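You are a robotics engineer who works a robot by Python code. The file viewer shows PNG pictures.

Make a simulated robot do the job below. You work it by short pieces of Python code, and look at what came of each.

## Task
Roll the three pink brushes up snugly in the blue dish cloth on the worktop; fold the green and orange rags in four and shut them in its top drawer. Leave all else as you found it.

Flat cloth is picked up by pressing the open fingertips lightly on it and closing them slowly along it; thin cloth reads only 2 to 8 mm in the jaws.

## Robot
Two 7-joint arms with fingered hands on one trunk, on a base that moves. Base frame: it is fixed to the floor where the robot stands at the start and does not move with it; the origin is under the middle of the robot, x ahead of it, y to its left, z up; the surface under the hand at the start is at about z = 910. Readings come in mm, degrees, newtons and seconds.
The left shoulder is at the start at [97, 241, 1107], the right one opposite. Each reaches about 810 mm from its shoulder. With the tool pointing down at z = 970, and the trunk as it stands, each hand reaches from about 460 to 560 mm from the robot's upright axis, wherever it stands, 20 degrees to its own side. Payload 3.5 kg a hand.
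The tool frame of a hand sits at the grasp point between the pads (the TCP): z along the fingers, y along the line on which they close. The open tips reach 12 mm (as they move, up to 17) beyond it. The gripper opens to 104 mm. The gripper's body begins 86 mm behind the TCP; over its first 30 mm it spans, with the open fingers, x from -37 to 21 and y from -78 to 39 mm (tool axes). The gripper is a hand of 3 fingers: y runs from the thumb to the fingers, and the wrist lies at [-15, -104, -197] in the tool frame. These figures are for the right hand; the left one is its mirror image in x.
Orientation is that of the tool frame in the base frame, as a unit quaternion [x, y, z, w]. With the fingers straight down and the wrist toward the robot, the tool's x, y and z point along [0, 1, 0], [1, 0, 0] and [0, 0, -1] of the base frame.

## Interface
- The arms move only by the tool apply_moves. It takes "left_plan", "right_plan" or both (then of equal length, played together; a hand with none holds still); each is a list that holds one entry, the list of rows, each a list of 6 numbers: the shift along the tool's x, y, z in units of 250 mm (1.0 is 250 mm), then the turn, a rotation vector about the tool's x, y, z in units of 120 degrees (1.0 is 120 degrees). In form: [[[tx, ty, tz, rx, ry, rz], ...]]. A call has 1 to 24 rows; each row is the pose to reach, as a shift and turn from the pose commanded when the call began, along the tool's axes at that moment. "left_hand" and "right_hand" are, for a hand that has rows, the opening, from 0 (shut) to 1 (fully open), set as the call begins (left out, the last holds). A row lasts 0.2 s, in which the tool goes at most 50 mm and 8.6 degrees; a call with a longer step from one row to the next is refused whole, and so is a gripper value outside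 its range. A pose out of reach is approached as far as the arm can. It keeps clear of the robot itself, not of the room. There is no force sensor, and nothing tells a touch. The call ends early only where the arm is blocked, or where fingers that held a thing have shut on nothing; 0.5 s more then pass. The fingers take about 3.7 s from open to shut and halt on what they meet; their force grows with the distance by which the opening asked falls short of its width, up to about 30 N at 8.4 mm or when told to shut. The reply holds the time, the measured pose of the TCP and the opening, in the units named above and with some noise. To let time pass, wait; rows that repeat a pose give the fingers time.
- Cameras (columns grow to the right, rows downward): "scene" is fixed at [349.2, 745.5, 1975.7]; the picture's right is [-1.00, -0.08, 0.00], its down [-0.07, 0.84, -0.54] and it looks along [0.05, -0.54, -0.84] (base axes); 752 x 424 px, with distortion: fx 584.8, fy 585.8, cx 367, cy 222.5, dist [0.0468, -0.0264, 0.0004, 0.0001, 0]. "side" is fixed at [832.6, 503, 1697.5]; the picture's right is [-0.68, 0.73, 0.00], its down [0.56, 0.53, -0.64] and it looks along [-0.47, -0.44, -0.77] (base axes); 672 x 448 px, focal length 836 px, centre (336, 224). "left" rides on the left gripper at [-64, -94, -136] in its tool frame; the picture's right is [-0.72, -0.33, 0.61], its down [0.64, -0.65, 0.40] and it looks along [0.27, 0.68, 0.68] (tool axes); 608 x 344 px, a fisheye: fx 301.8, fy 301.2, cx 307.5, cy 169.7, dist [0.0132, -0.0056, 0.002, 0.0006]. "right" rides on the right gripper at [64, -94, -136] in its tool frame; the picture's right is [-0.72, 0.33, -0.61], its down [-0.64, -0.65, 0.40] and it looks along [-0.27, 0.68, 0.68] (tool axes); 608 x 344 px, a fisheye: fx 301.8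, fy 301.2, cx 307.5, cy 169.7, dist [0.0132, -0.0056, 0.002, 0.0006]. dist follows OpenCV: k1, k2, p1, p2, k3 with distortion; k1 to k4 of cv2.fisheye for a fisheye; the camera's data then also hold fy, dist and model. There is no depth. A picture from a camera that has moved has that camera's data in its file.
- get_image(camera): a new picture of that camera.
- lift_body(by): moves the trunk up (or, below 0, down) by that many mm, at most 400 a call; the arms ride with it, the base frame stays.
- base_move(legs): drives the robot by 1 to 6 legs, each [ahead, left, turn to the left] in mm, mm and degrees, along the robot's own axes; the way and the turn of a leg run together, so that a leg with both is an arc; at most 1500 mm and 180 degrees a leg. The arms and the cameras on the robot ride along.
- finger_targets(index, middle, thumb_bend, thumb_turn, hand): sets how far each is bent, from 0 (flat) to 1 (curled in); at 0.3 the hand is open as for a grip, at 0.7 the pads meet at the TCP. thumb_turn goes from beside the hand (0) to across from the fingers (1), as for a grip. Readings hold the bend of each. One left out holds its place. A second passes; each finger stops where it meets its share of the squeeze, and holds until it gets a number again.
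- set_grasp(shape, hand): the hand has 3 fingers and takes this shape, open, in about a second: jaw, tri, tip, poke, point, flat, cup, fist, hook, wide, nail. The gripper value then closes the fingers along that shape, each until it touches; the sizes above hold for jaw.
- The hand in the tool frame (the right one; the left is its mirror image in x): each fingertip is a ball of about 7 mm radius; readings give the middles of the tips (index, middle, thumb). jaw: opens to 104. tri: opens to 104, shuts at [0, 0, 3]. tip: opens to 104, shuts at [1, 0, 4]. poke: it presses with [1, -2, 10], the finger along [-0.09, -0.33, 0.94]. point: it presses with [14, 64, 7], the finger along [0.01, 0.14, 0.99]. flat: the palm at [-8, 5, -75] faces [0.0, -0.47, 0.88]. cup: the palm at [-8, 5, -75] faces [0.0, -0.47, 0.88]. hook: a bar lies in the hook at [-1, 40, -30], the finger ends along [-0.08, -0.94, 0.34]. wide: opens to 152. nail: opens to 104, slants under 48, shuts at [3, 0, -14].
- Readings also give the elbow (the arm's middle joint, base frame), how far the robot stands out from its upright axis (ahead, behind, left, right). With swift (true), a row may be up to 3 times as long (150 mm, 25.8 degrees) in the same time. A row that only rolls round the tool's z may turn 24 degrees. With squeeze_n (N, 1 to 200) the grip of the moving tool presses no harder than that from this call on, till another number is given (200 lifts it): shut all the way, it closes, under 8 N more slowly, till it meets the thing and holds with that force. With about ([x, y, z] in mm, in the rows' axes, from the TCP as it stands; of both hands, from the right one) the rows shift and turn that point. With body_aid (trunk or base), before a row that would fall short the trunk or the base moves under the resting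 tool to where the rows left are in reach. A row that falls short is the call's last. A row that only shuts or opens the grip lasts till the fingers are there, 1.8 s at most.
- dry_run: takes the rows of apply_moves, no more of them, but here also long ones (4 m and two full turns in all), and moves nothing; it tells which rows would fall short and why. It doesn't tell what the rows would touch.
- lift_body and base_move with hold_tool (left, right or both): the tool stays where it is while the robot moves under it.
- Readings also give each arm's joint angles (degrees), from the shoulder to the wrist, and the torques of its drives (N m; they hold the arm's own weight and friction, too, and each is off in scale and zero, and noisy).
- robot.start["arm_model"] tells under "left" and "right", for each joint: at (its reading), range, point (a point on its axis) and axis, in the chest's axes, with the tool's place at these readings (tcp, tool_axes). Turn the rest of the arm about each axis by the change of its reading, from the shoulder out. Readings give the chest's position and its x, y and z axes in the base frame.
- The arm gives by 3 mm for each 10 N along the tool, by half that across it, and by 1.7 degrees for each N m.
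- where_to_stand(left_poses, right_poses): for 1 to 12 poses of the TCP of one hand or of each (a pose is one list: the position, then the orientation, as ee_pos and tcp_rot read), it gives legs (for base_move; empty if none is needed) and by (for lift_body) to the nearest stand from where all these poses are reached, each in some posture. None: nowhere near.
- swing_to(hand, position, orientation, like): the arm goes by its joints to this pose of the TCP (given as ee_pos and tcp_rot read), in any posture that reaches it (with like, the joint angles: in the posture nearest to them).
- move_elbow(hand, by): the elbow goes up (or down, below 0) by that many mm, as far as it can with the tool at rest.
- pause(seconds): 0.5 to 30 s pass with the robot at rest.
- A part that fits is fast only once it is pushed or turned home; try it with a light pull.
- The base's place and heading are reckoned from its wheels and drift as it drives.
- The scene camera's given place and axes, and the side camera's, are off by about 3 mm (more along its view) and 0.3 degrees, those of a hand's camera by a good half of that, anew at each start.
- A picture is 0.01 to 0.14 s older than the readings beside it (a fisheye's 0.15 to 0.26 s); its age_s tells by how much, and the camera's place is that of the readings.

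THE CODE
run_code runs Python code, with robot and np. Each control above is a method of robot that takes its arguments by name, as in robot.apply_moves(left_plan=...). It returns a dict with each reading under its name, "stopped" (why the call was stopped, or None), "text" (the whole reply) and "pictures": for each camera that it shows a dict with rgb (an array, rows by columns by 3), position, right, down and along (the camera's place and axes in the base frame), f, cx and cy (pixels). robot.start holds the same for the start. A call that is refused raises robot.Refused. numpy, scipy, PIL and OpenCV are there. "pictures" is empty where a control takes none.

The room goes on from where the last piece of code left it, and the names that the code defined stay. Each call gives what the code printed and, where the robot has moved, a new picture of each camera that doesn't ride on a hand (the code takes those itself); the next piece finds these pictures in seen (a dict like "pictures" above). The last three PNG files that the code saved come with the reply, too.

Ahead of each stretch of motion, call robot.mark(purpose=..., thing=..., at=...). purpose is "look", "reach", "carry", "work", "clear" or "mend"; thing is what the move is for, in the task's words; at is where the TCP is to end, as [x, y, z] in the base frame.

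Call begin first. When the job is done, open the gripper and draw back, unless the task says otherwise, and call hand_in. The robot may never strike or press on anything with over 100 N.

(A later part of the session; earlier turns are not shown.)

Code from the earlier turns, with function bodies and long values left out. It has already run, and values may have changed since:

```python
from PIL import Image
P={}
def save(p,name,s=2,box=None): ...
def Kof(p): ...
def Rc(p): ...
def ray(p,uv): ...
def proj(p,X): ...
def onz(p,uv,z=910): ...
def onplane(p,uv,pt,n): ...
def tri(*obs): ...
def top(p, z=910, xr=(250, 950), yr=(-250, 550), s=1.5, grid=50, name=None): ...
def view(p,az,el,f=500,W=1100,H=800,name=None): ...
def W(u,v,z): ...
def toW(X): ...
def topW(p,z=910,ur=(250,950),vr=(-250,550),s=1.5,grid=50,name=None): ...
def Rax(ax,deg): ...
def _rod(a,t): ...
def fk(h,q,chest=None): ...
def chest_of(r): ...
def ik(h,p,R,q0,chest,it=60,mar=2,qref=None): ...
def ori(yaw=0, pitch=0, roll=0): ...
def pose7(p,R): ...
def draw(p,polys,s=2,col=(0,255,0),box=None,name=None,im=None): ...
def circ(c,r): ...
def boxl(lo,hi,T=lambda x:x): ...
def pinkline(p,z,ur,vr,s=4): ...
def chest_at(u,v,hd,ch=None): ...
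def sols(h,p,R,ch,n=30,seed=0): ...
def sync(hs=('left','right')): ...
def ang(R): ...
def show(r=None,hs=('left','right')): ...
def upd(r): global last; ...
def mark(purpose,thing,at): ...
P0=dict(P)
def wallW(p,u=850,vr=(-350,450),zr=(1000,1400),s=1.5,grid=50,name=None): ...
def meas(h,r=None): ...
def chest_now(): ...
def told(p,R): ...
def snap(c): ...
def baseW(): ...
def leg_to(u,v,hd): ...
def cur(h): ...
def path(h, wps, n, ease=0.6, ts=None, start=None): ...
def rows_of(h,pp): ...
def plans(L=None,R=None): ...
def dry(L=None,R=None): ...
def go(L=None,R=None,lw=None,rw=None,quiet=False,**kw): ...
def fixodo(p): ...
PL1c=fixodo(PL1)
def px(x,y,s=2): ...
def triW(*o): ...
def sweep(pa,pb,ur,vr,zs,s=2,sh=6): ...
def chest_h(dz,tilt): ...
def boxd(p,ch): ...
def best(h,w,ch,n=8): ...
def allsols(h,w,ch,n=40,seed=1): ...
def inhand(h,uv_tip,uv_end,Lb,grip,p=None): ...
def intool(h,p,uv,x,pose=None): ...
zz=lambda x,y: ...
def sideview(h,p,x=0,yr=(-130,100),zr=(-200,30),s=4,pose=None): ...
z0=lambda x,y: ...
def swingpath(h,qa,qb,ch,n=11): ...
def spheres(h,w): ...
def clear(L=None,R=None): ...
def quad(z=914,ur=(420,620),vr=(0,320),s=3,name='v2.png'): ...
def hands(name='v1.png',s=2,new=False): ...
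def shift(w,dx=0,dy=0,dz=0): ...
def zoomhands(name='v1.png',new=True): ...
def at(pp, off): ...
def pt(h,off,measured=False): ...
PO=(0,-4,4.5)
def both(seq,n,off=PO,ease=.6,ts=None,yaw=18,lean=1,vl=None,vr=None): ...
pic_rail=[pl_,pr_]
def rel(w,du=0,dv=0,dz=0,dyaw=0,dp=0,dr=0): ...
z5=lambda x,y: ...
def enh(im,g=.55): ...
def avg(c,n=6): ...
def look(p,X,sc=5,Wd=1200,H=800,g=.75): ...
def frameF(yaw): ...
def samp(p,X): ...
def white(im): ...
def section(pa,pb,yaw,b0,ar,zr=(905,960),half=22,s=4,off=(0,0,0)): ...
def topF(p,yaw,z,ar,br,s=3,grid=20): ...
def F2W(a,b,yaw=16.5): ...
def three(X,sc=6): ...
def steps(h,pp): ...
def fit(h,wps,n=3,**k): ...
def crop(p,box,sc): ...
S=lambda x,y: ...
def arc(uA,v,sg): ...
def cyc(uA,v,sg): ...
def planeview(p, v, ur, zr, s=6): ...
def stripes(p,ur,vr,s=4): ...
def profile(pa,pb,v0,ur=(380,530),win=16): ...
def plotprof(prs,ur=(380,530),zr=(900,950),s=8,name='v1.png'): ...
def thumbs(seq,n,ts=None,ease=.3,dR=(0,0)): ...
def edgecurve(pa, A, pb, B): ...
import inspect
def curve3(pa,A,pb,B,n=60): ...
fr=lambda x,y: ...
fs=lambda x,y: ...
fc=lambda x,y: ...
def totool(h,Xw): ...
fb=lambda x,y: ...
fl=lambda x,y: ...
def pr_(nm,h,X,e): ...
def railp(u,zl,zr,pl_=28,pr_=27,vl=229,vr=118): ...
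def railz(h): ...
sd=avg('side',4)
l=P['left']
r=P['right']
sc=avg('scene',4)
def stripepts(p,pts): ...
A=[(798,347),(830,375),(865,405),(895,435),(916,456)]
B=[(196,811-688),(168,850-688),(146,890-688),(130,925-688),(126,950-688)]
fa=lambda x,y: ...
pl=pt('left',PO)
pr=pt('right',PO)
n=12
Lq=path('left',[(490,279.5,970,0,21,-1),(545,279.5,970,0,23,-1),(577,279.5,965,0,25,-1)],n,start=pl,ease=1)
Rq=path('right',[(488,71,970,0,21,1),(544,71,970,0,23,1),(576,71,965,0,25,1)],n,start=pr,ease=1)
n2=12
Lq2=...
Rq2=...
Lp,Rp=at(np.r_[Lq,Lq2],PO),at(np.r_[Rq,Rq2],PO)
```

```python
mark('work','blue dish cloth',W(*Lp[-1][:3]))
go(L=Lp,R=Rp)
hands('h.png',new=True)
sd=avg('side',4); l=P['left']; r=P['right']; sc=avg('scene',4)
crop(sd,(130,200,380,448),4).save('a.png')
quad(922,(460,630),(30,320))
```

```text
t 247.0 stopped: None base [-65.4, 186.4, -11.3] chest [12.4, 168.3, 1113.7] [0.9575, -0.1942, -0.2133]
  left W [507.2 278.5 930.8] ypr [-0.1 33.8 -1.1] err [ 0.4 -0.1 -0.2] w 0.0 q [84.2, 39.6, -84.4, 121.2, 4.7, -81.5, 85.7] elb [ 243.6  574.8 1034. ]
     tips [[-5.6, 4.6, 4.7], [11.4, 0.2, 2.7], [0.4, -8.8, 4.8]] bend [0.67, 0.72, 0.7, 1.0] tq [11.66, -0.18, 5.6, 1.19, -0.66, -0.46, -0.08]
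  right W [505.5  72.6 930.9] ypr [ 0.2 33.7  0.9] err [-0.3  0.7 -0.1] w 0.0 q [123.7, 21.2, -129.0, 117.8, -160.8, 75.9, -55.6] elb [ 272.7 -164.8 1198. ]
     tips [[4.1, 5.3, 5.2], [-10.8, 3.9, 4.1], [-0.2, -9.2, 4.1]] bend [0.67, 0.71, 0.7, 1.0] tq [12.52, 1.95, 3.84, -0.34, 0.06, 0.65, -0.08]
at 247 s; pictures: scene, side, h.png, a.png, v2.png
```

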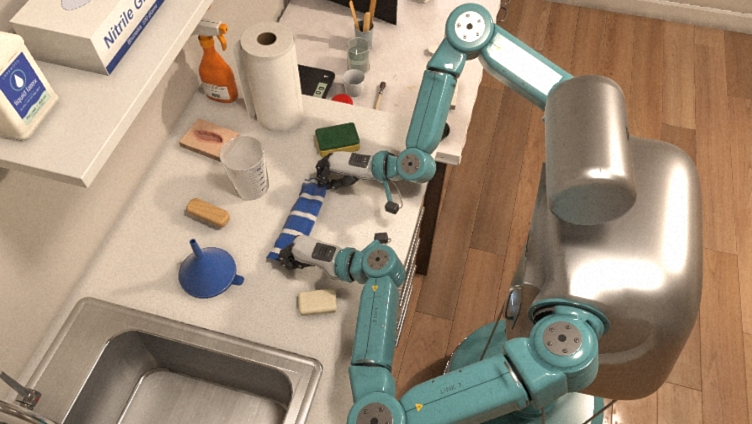

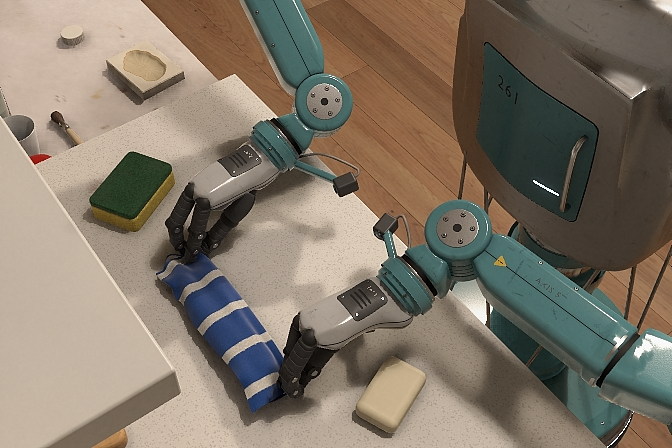

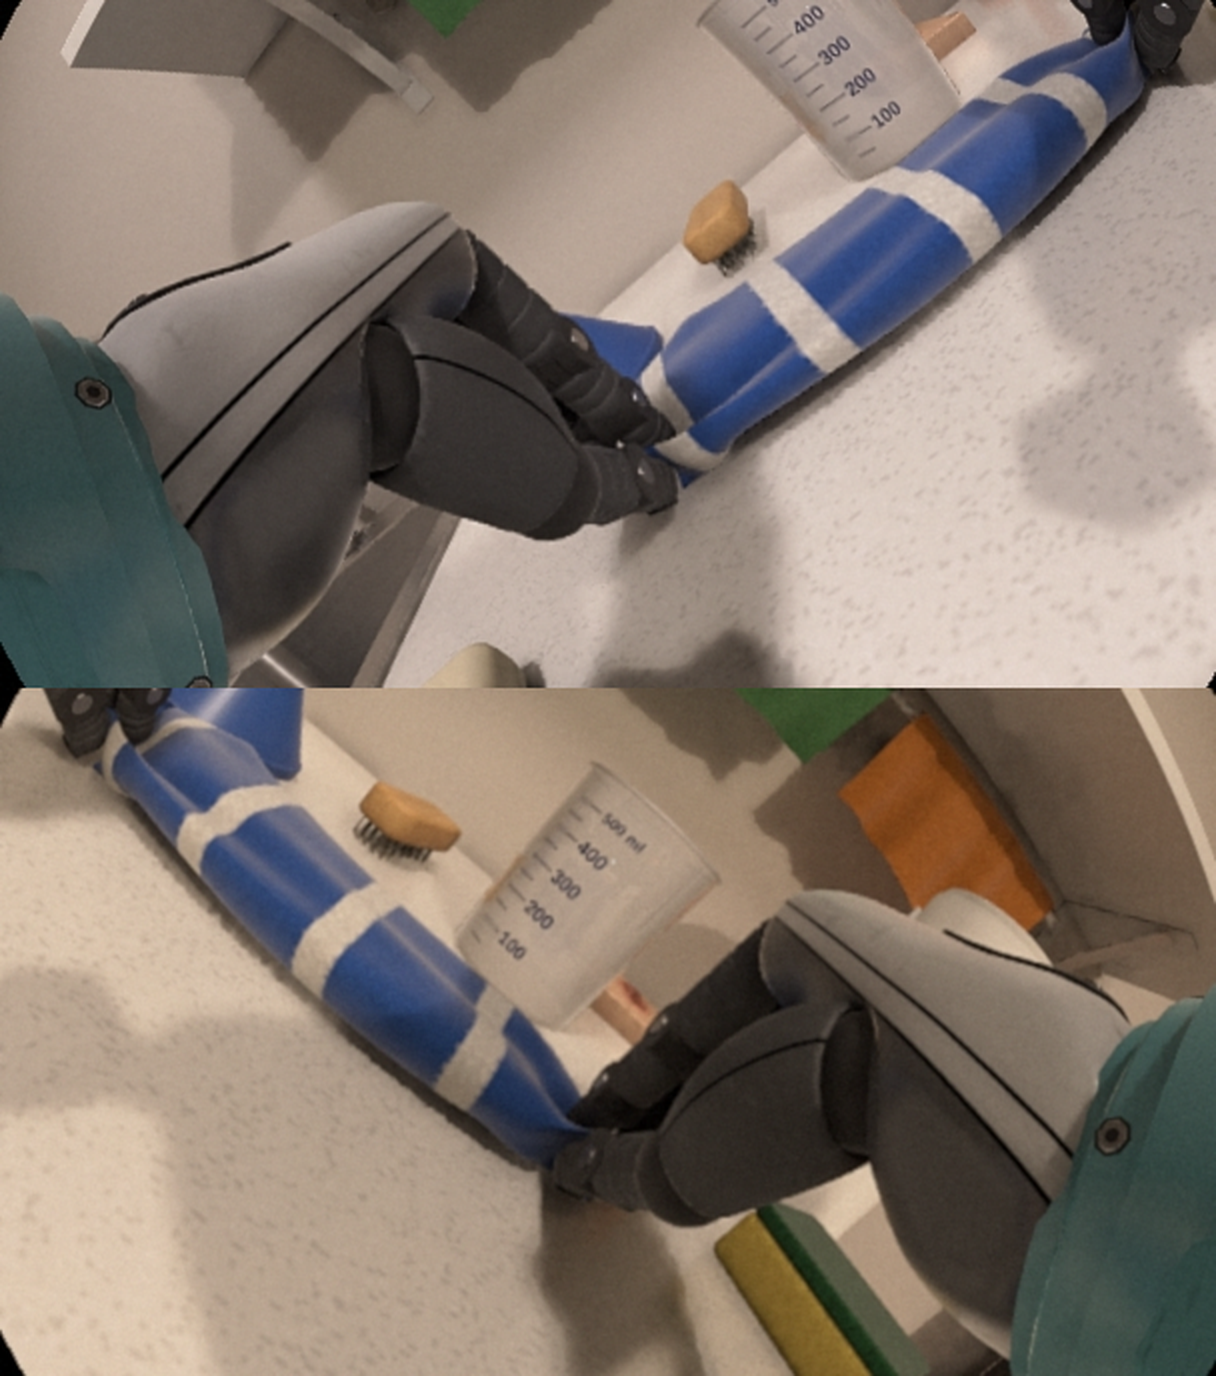

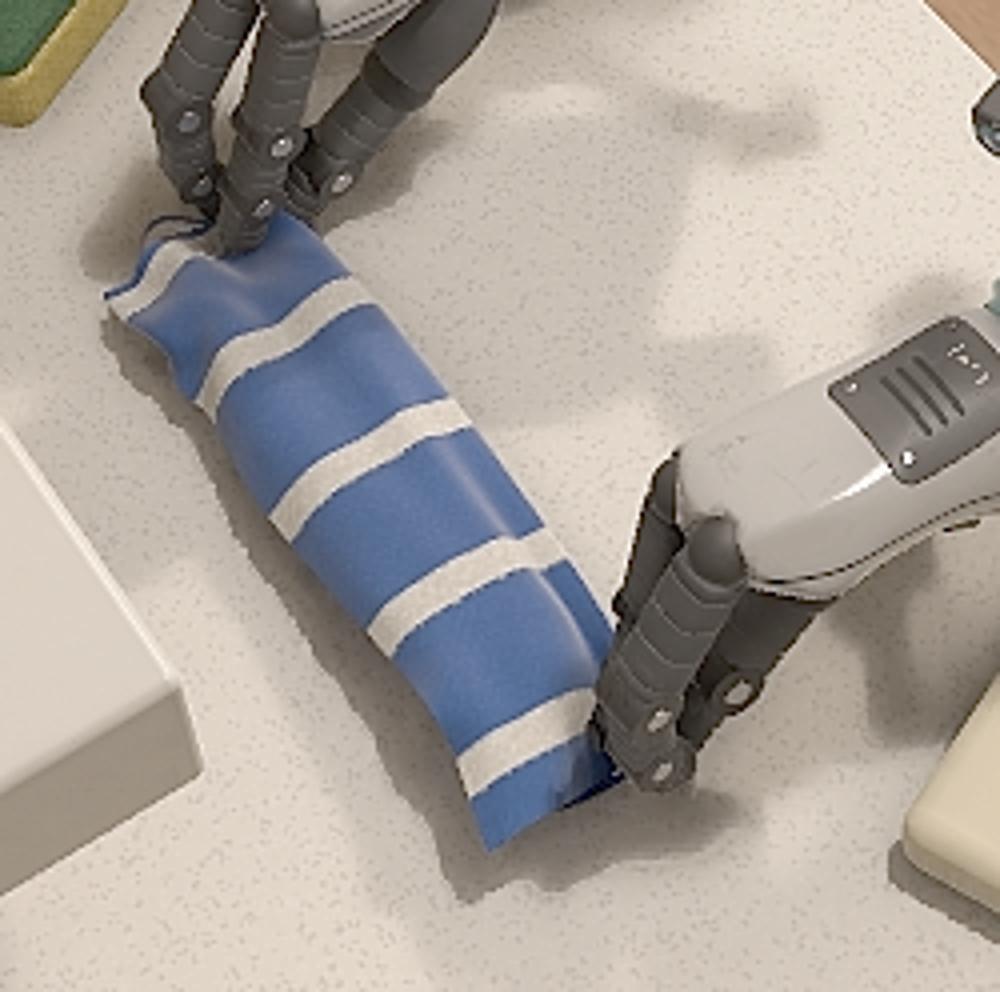

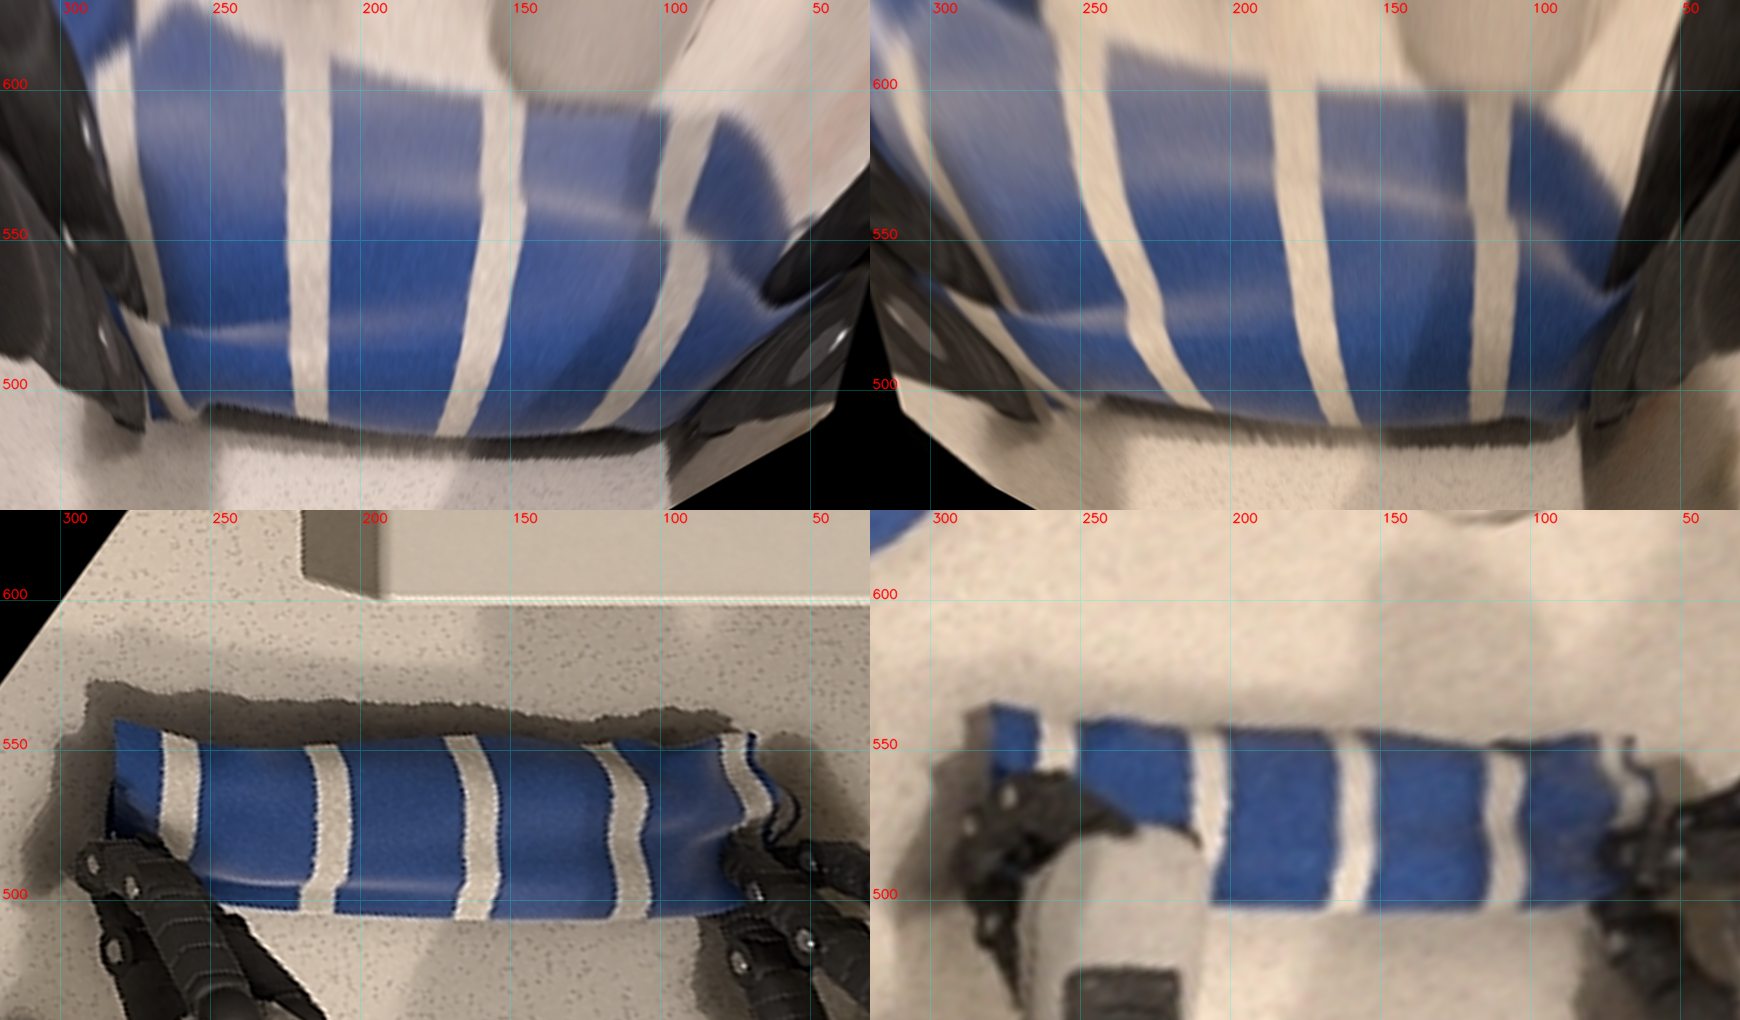

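```python
cl,cr=cur('left'),cur('right')
mark('clear','blue dish cloth',W(480,290,1000))
seq=[(0,0,0),(0,0,0),(0,1,0.5),(-1,4,2),(-2,9,6),(-4,14,14),(-7,17,27),(-12,17,44),(-17,14,60),(-20,10,70)]
Lp=np.array([rel(cl,a,b,c,0,-c*0.25) for a,b,c in seq]); Rp=np.array([rel(cr,a,-b,c,0,-c*0.25) for a,b,c in seq])
clear(Lp,Rp)
go(L=Lp,R=Rp,lw=18,rw=18)
hands('h.png',new=True)
sd=avg('side',4); l=P['left']; r=P['right']; sc=avg('scene',4)
crop(sd,(130,200,380,448),4).save('a.png')
quad(922,(460,630),(30,320))
```

```text
clear {'l-soap': (4, 3, 7), 'l-top': (22, 0, 7), 'r-top': (22, 0, 7), 'hands': (43, 0, (0, 0))}
t 250.1 stopped: None base [-65.4, 186.4, -11.3] chest [12.7, 168.1, 1112.6] [0.9573, -0.1941, -0.2143]
  left W [ 487.   288.8 1001.7] ypr [-0.2 16.7 -0.9] err [0.2 0.2 0.7] w 19.5 q [97.8, 39.5, -74.2, 118.5, 41.0, -88.6, 73.8] elb [ 255.6  576.1 1096. ]
     tips [[-6.2, 16.9, 4.2], [11.2, 16.9, 4.6], [1.0, -16.6, 2.9]] bend [0.63, 0.63, 0.62, 1.0] tq [12.1, -1.68, 5.86, 0.32, -0.86, 0.23, 0.03]
  right W [ 485.9   62.  1001.5] ypr [ 0.1 16.6  0.9] err [0.1 0.1 0.5] w 15.6 q [140.2, 25.9, -123.7, 115.0, -123.8, 60.6, -77.7] elb [ 229.  -186.4 1268. ]
     tips [[6.1, 15.8, 3.3], [-11.4, 16.0, 4.2], [0.5, -16.6, 4.1]] bend [0.63, 0.62, 0.64, 1.0] tq [12.21, -0.32, 5.28, -1.88, -0.53, 0.07, 0.08]
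at 250 s; pictures: scene, side, h.png, a.png, v2.png
```

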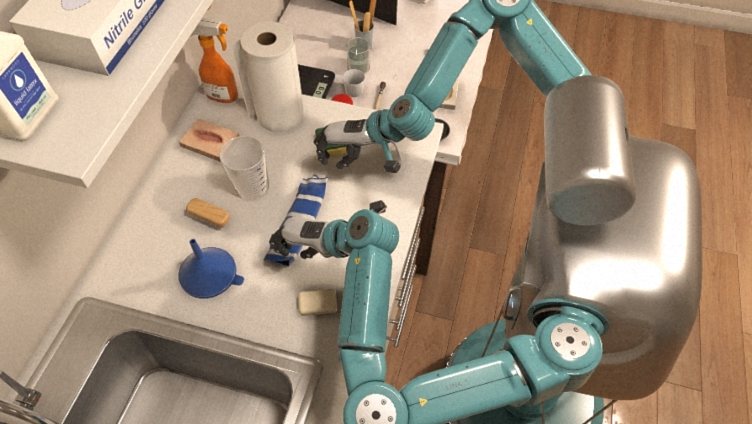

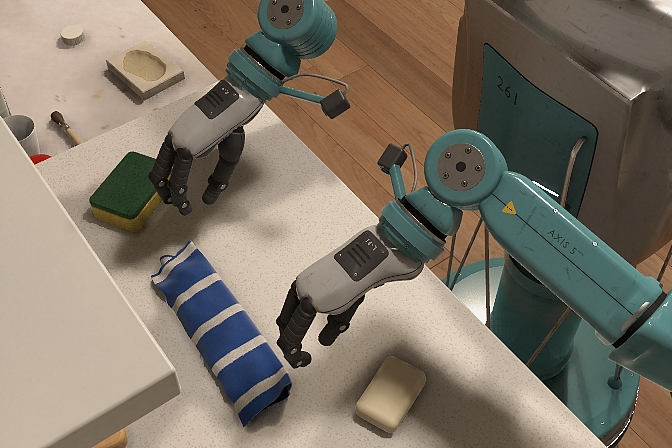

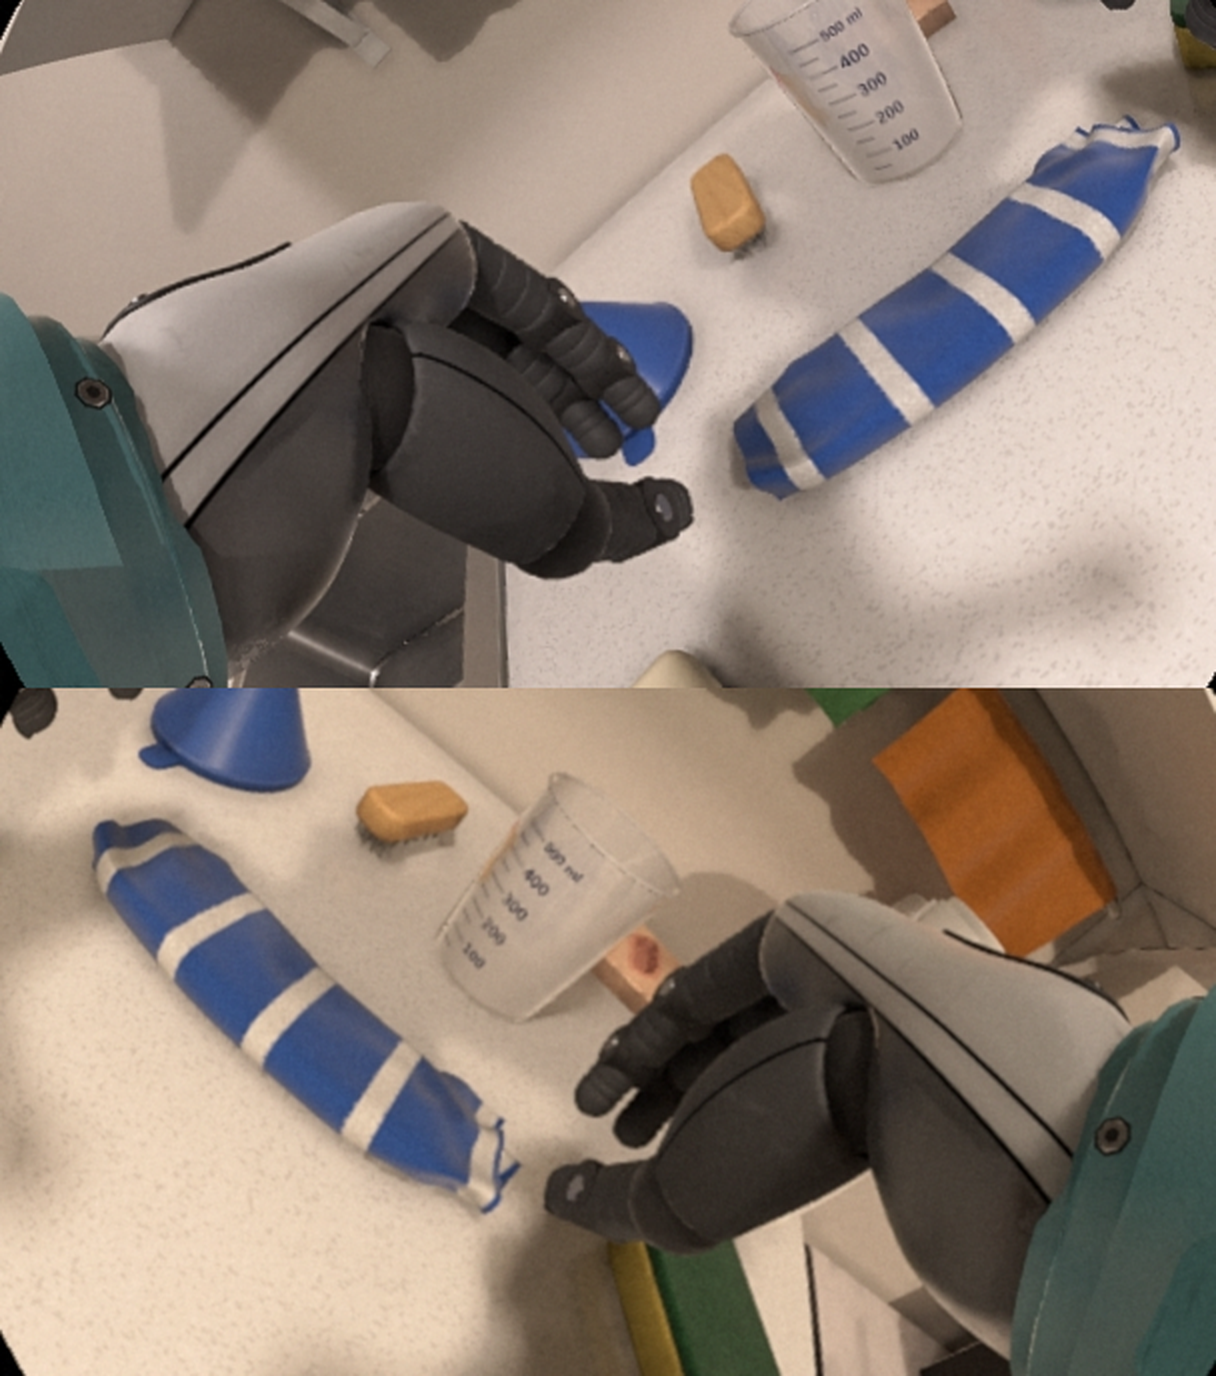

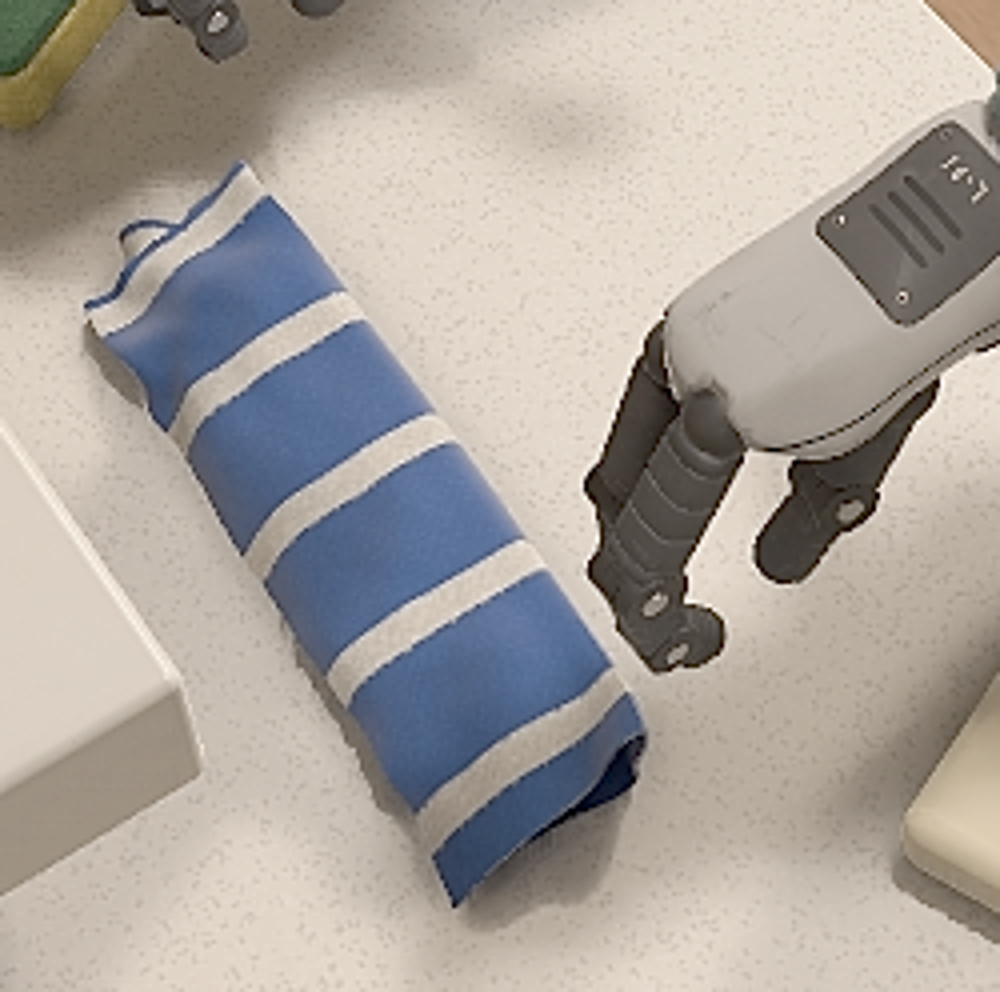

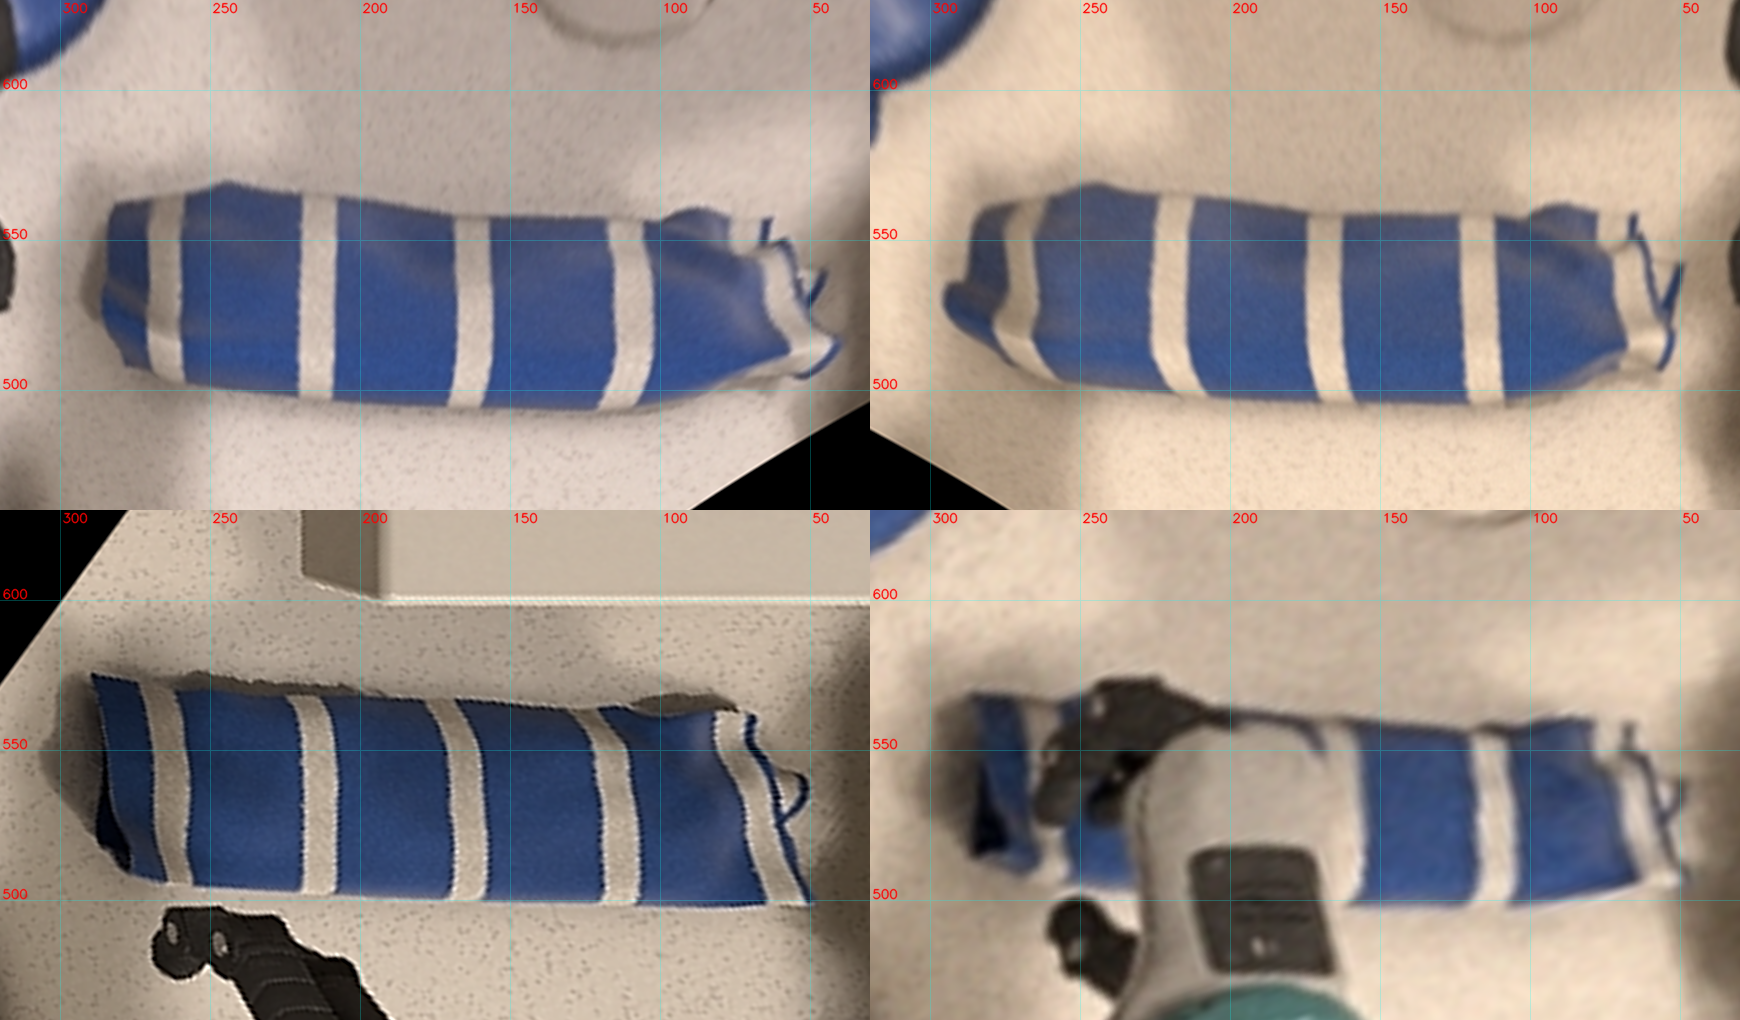

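```python
prs=[profile(l,r,v0,ur=(490,575)) for v0 in (215,165,116)]
plotprof(prs,ur=(480,590),zr=(900,950),s=10,name='a.png')
crop(sd,(225,360,305,440),12).save('b.png')
crop(sc,(250,225,310,285),14).save('c.png')
fa=lambda x,y:(130+x/4-0.5,200+y/4-0.5)
for q,v0 in [((255,570),168),((340,695),216),((428,835),265),((178,445),121),((455,905),287)]:
    print(np.round(toW(onplane(sd,fa(*q),W(0,v0,0),W(0,1,0))),1))
```

```text
[564.3 168.  912.1]
[565.8 216.  913.9]
[568.7 265.  915. ]
[561.7 121.  914.1]
[574.1 287.  917.9]
at 250 s; pictures: a.png, b.png, c.png
```

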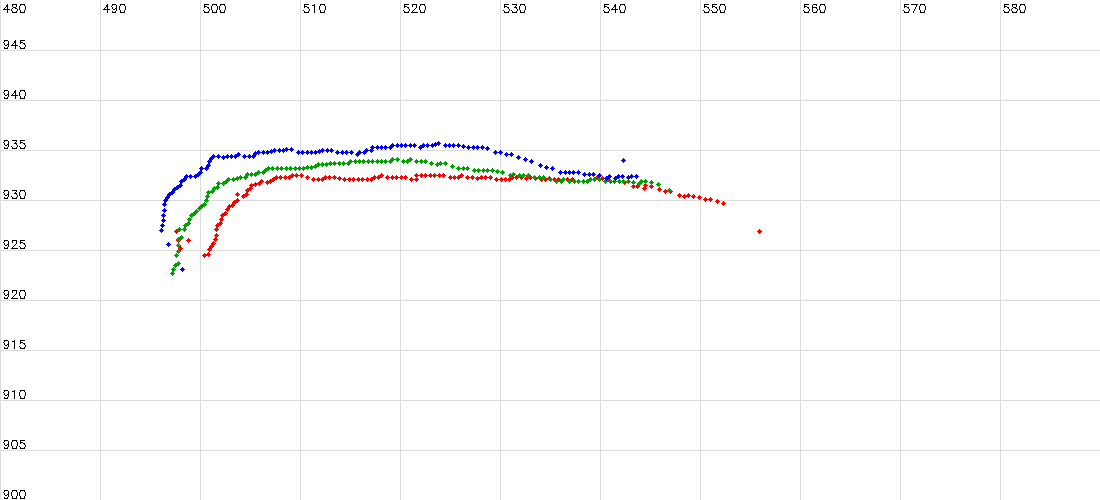

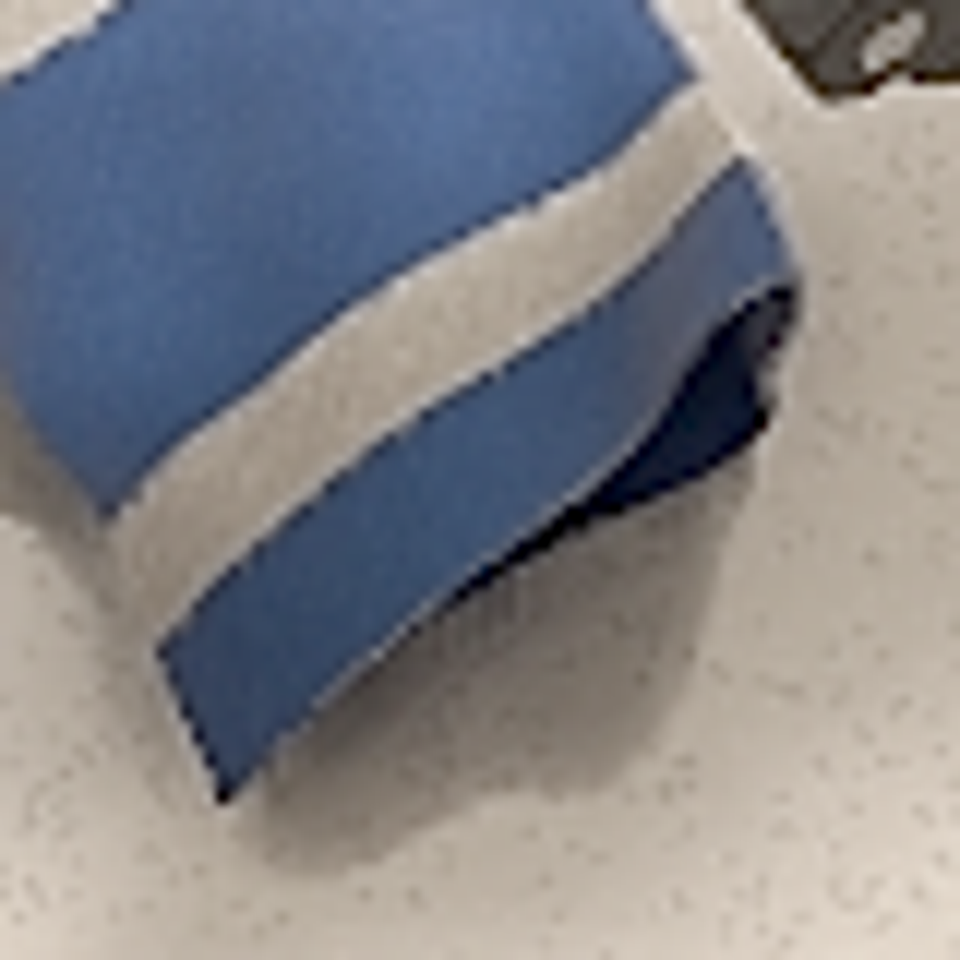

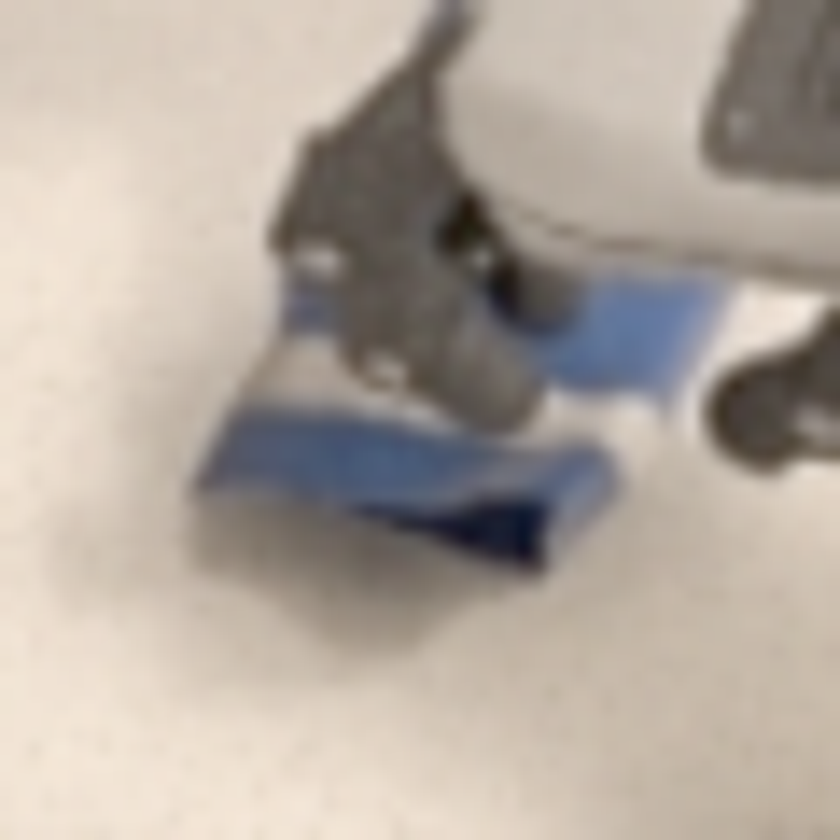

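```python
sd=avg('side',16); r=avg('right',8); l=avg('left',8)
def bright(p,box,sc,g=0.45):
    a=np.asarray(p['rgb'],float)[box[1]:box[3],box[0]:box[2]]/255
    im=Image.fromarray((np.clip(a,0,1)**g*255).astype('uint8')); return im.resize((im.width*sc,im.height*sc),Image.LANCZOS)
bright(sd,(240,370,305,435),14,0.4).save('a.png')
bright(r,(205,185,275,275),12,0.7).save('b.png')
bright(sd,(140,230,210,295),14,0.7).save('c.png')
```

```text
at 250 s; pictures: a.png, b.png, c.png
```

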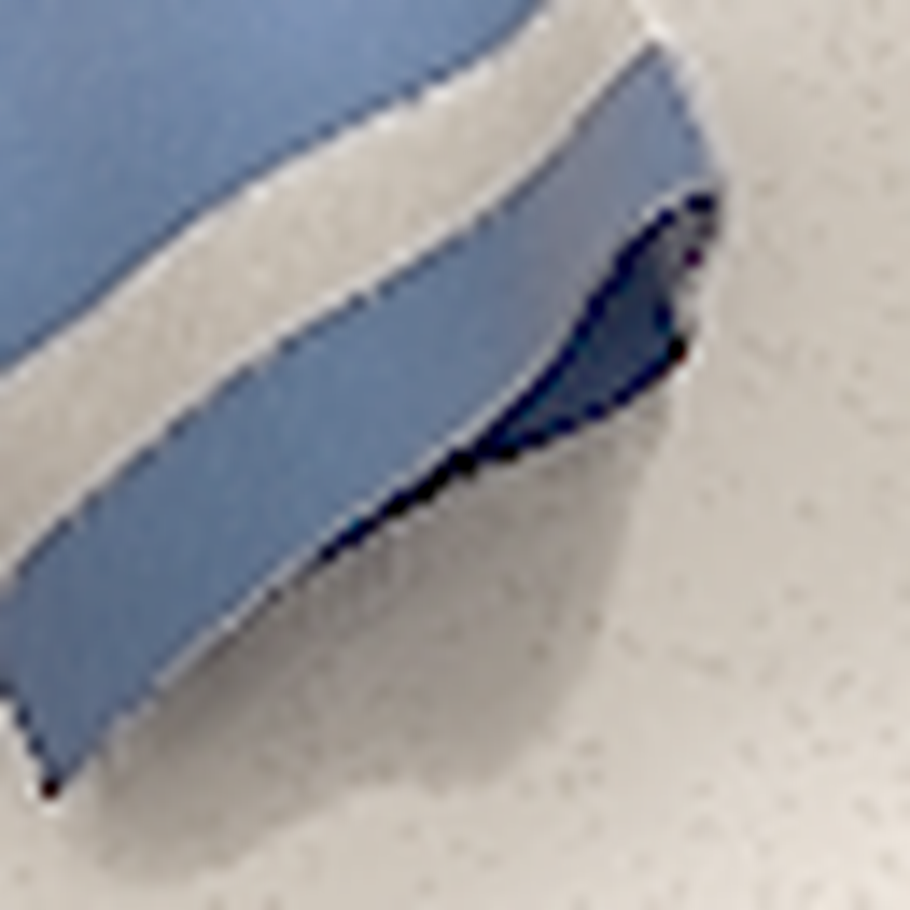

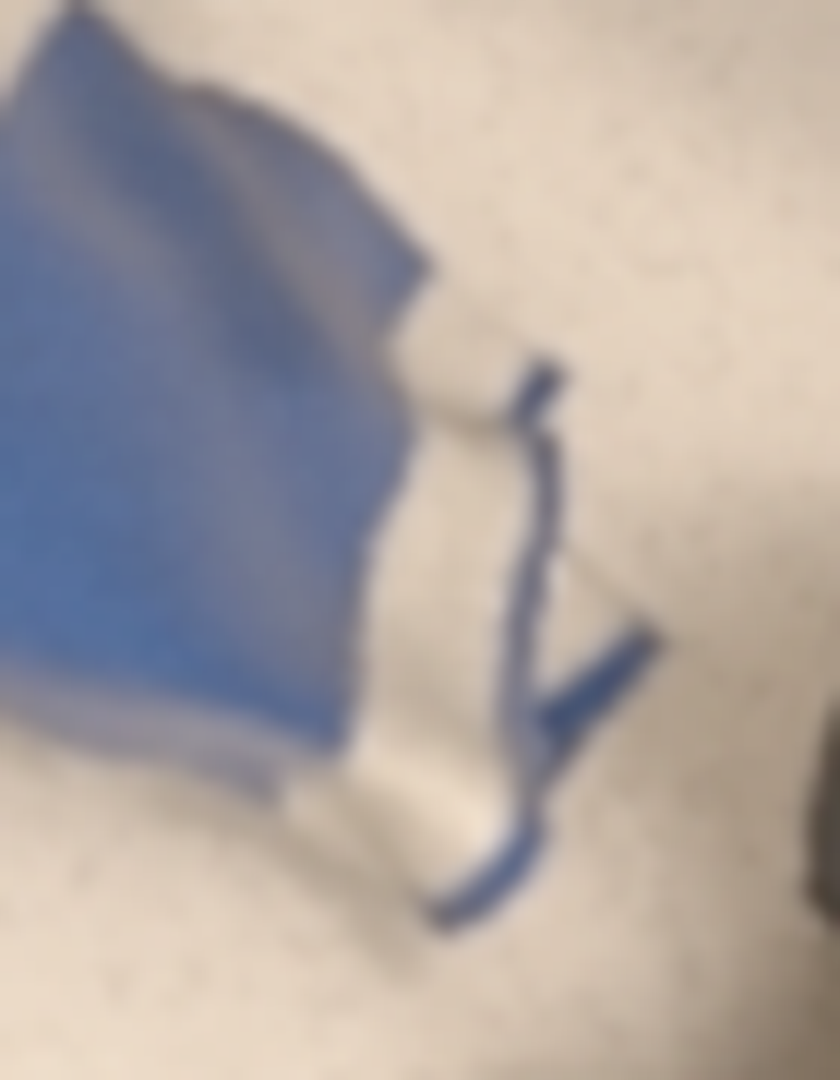

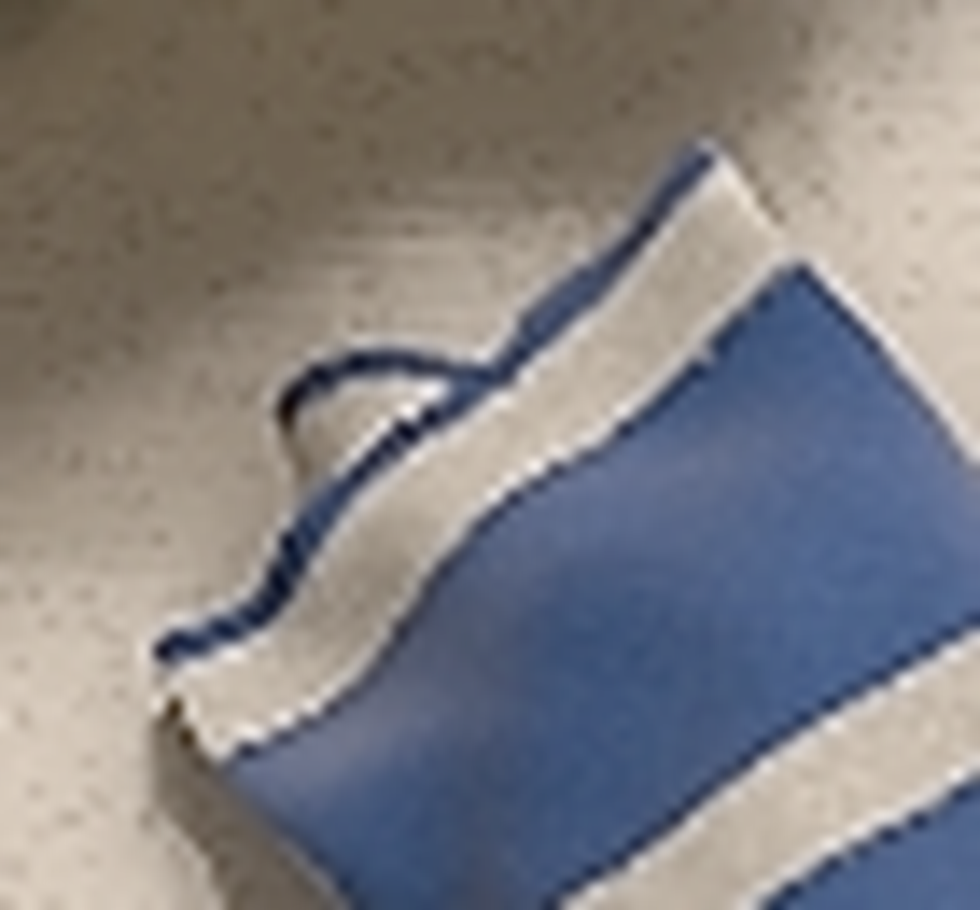

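```python
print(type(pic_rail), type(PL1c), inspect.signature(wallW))
pr_l = pic_rail if isinstance(pic_rail,(list,tuple)) else ([pic_rail] if 'rgb' in pic_rail else list(pic_rail.values()))
ims=[crop(p,(0,0,608,344),2) for p in [PL1c,P0['right']]+[p for p in pr_l if p['rgb'].shape[1]==608]]
for p in [PL1c,P0['right']]+pr_l: print(np.round(toW(np.array(p['position']))))
im=Image.new('RGB',(1216,688*2)); im.paste(ims[0],(0,0)); im.paste(ims[1],(0,688)); im.save('a.png')
if len(ims)>2:
    im=Image.new('RGB',(1216,688*(len(ims)-2)))
    for i,x in enumerate(ims[2:]): im.paste(x,(0,688*i))
    im.save('b.png')
```

```text
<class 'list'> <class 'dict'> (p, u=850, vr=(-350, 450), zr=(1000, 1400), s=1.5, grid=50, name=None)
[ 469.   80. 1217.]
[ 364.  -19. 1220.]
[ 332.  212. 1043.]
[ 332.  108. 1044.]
at 250 s; pictures: a.png, b.png
```

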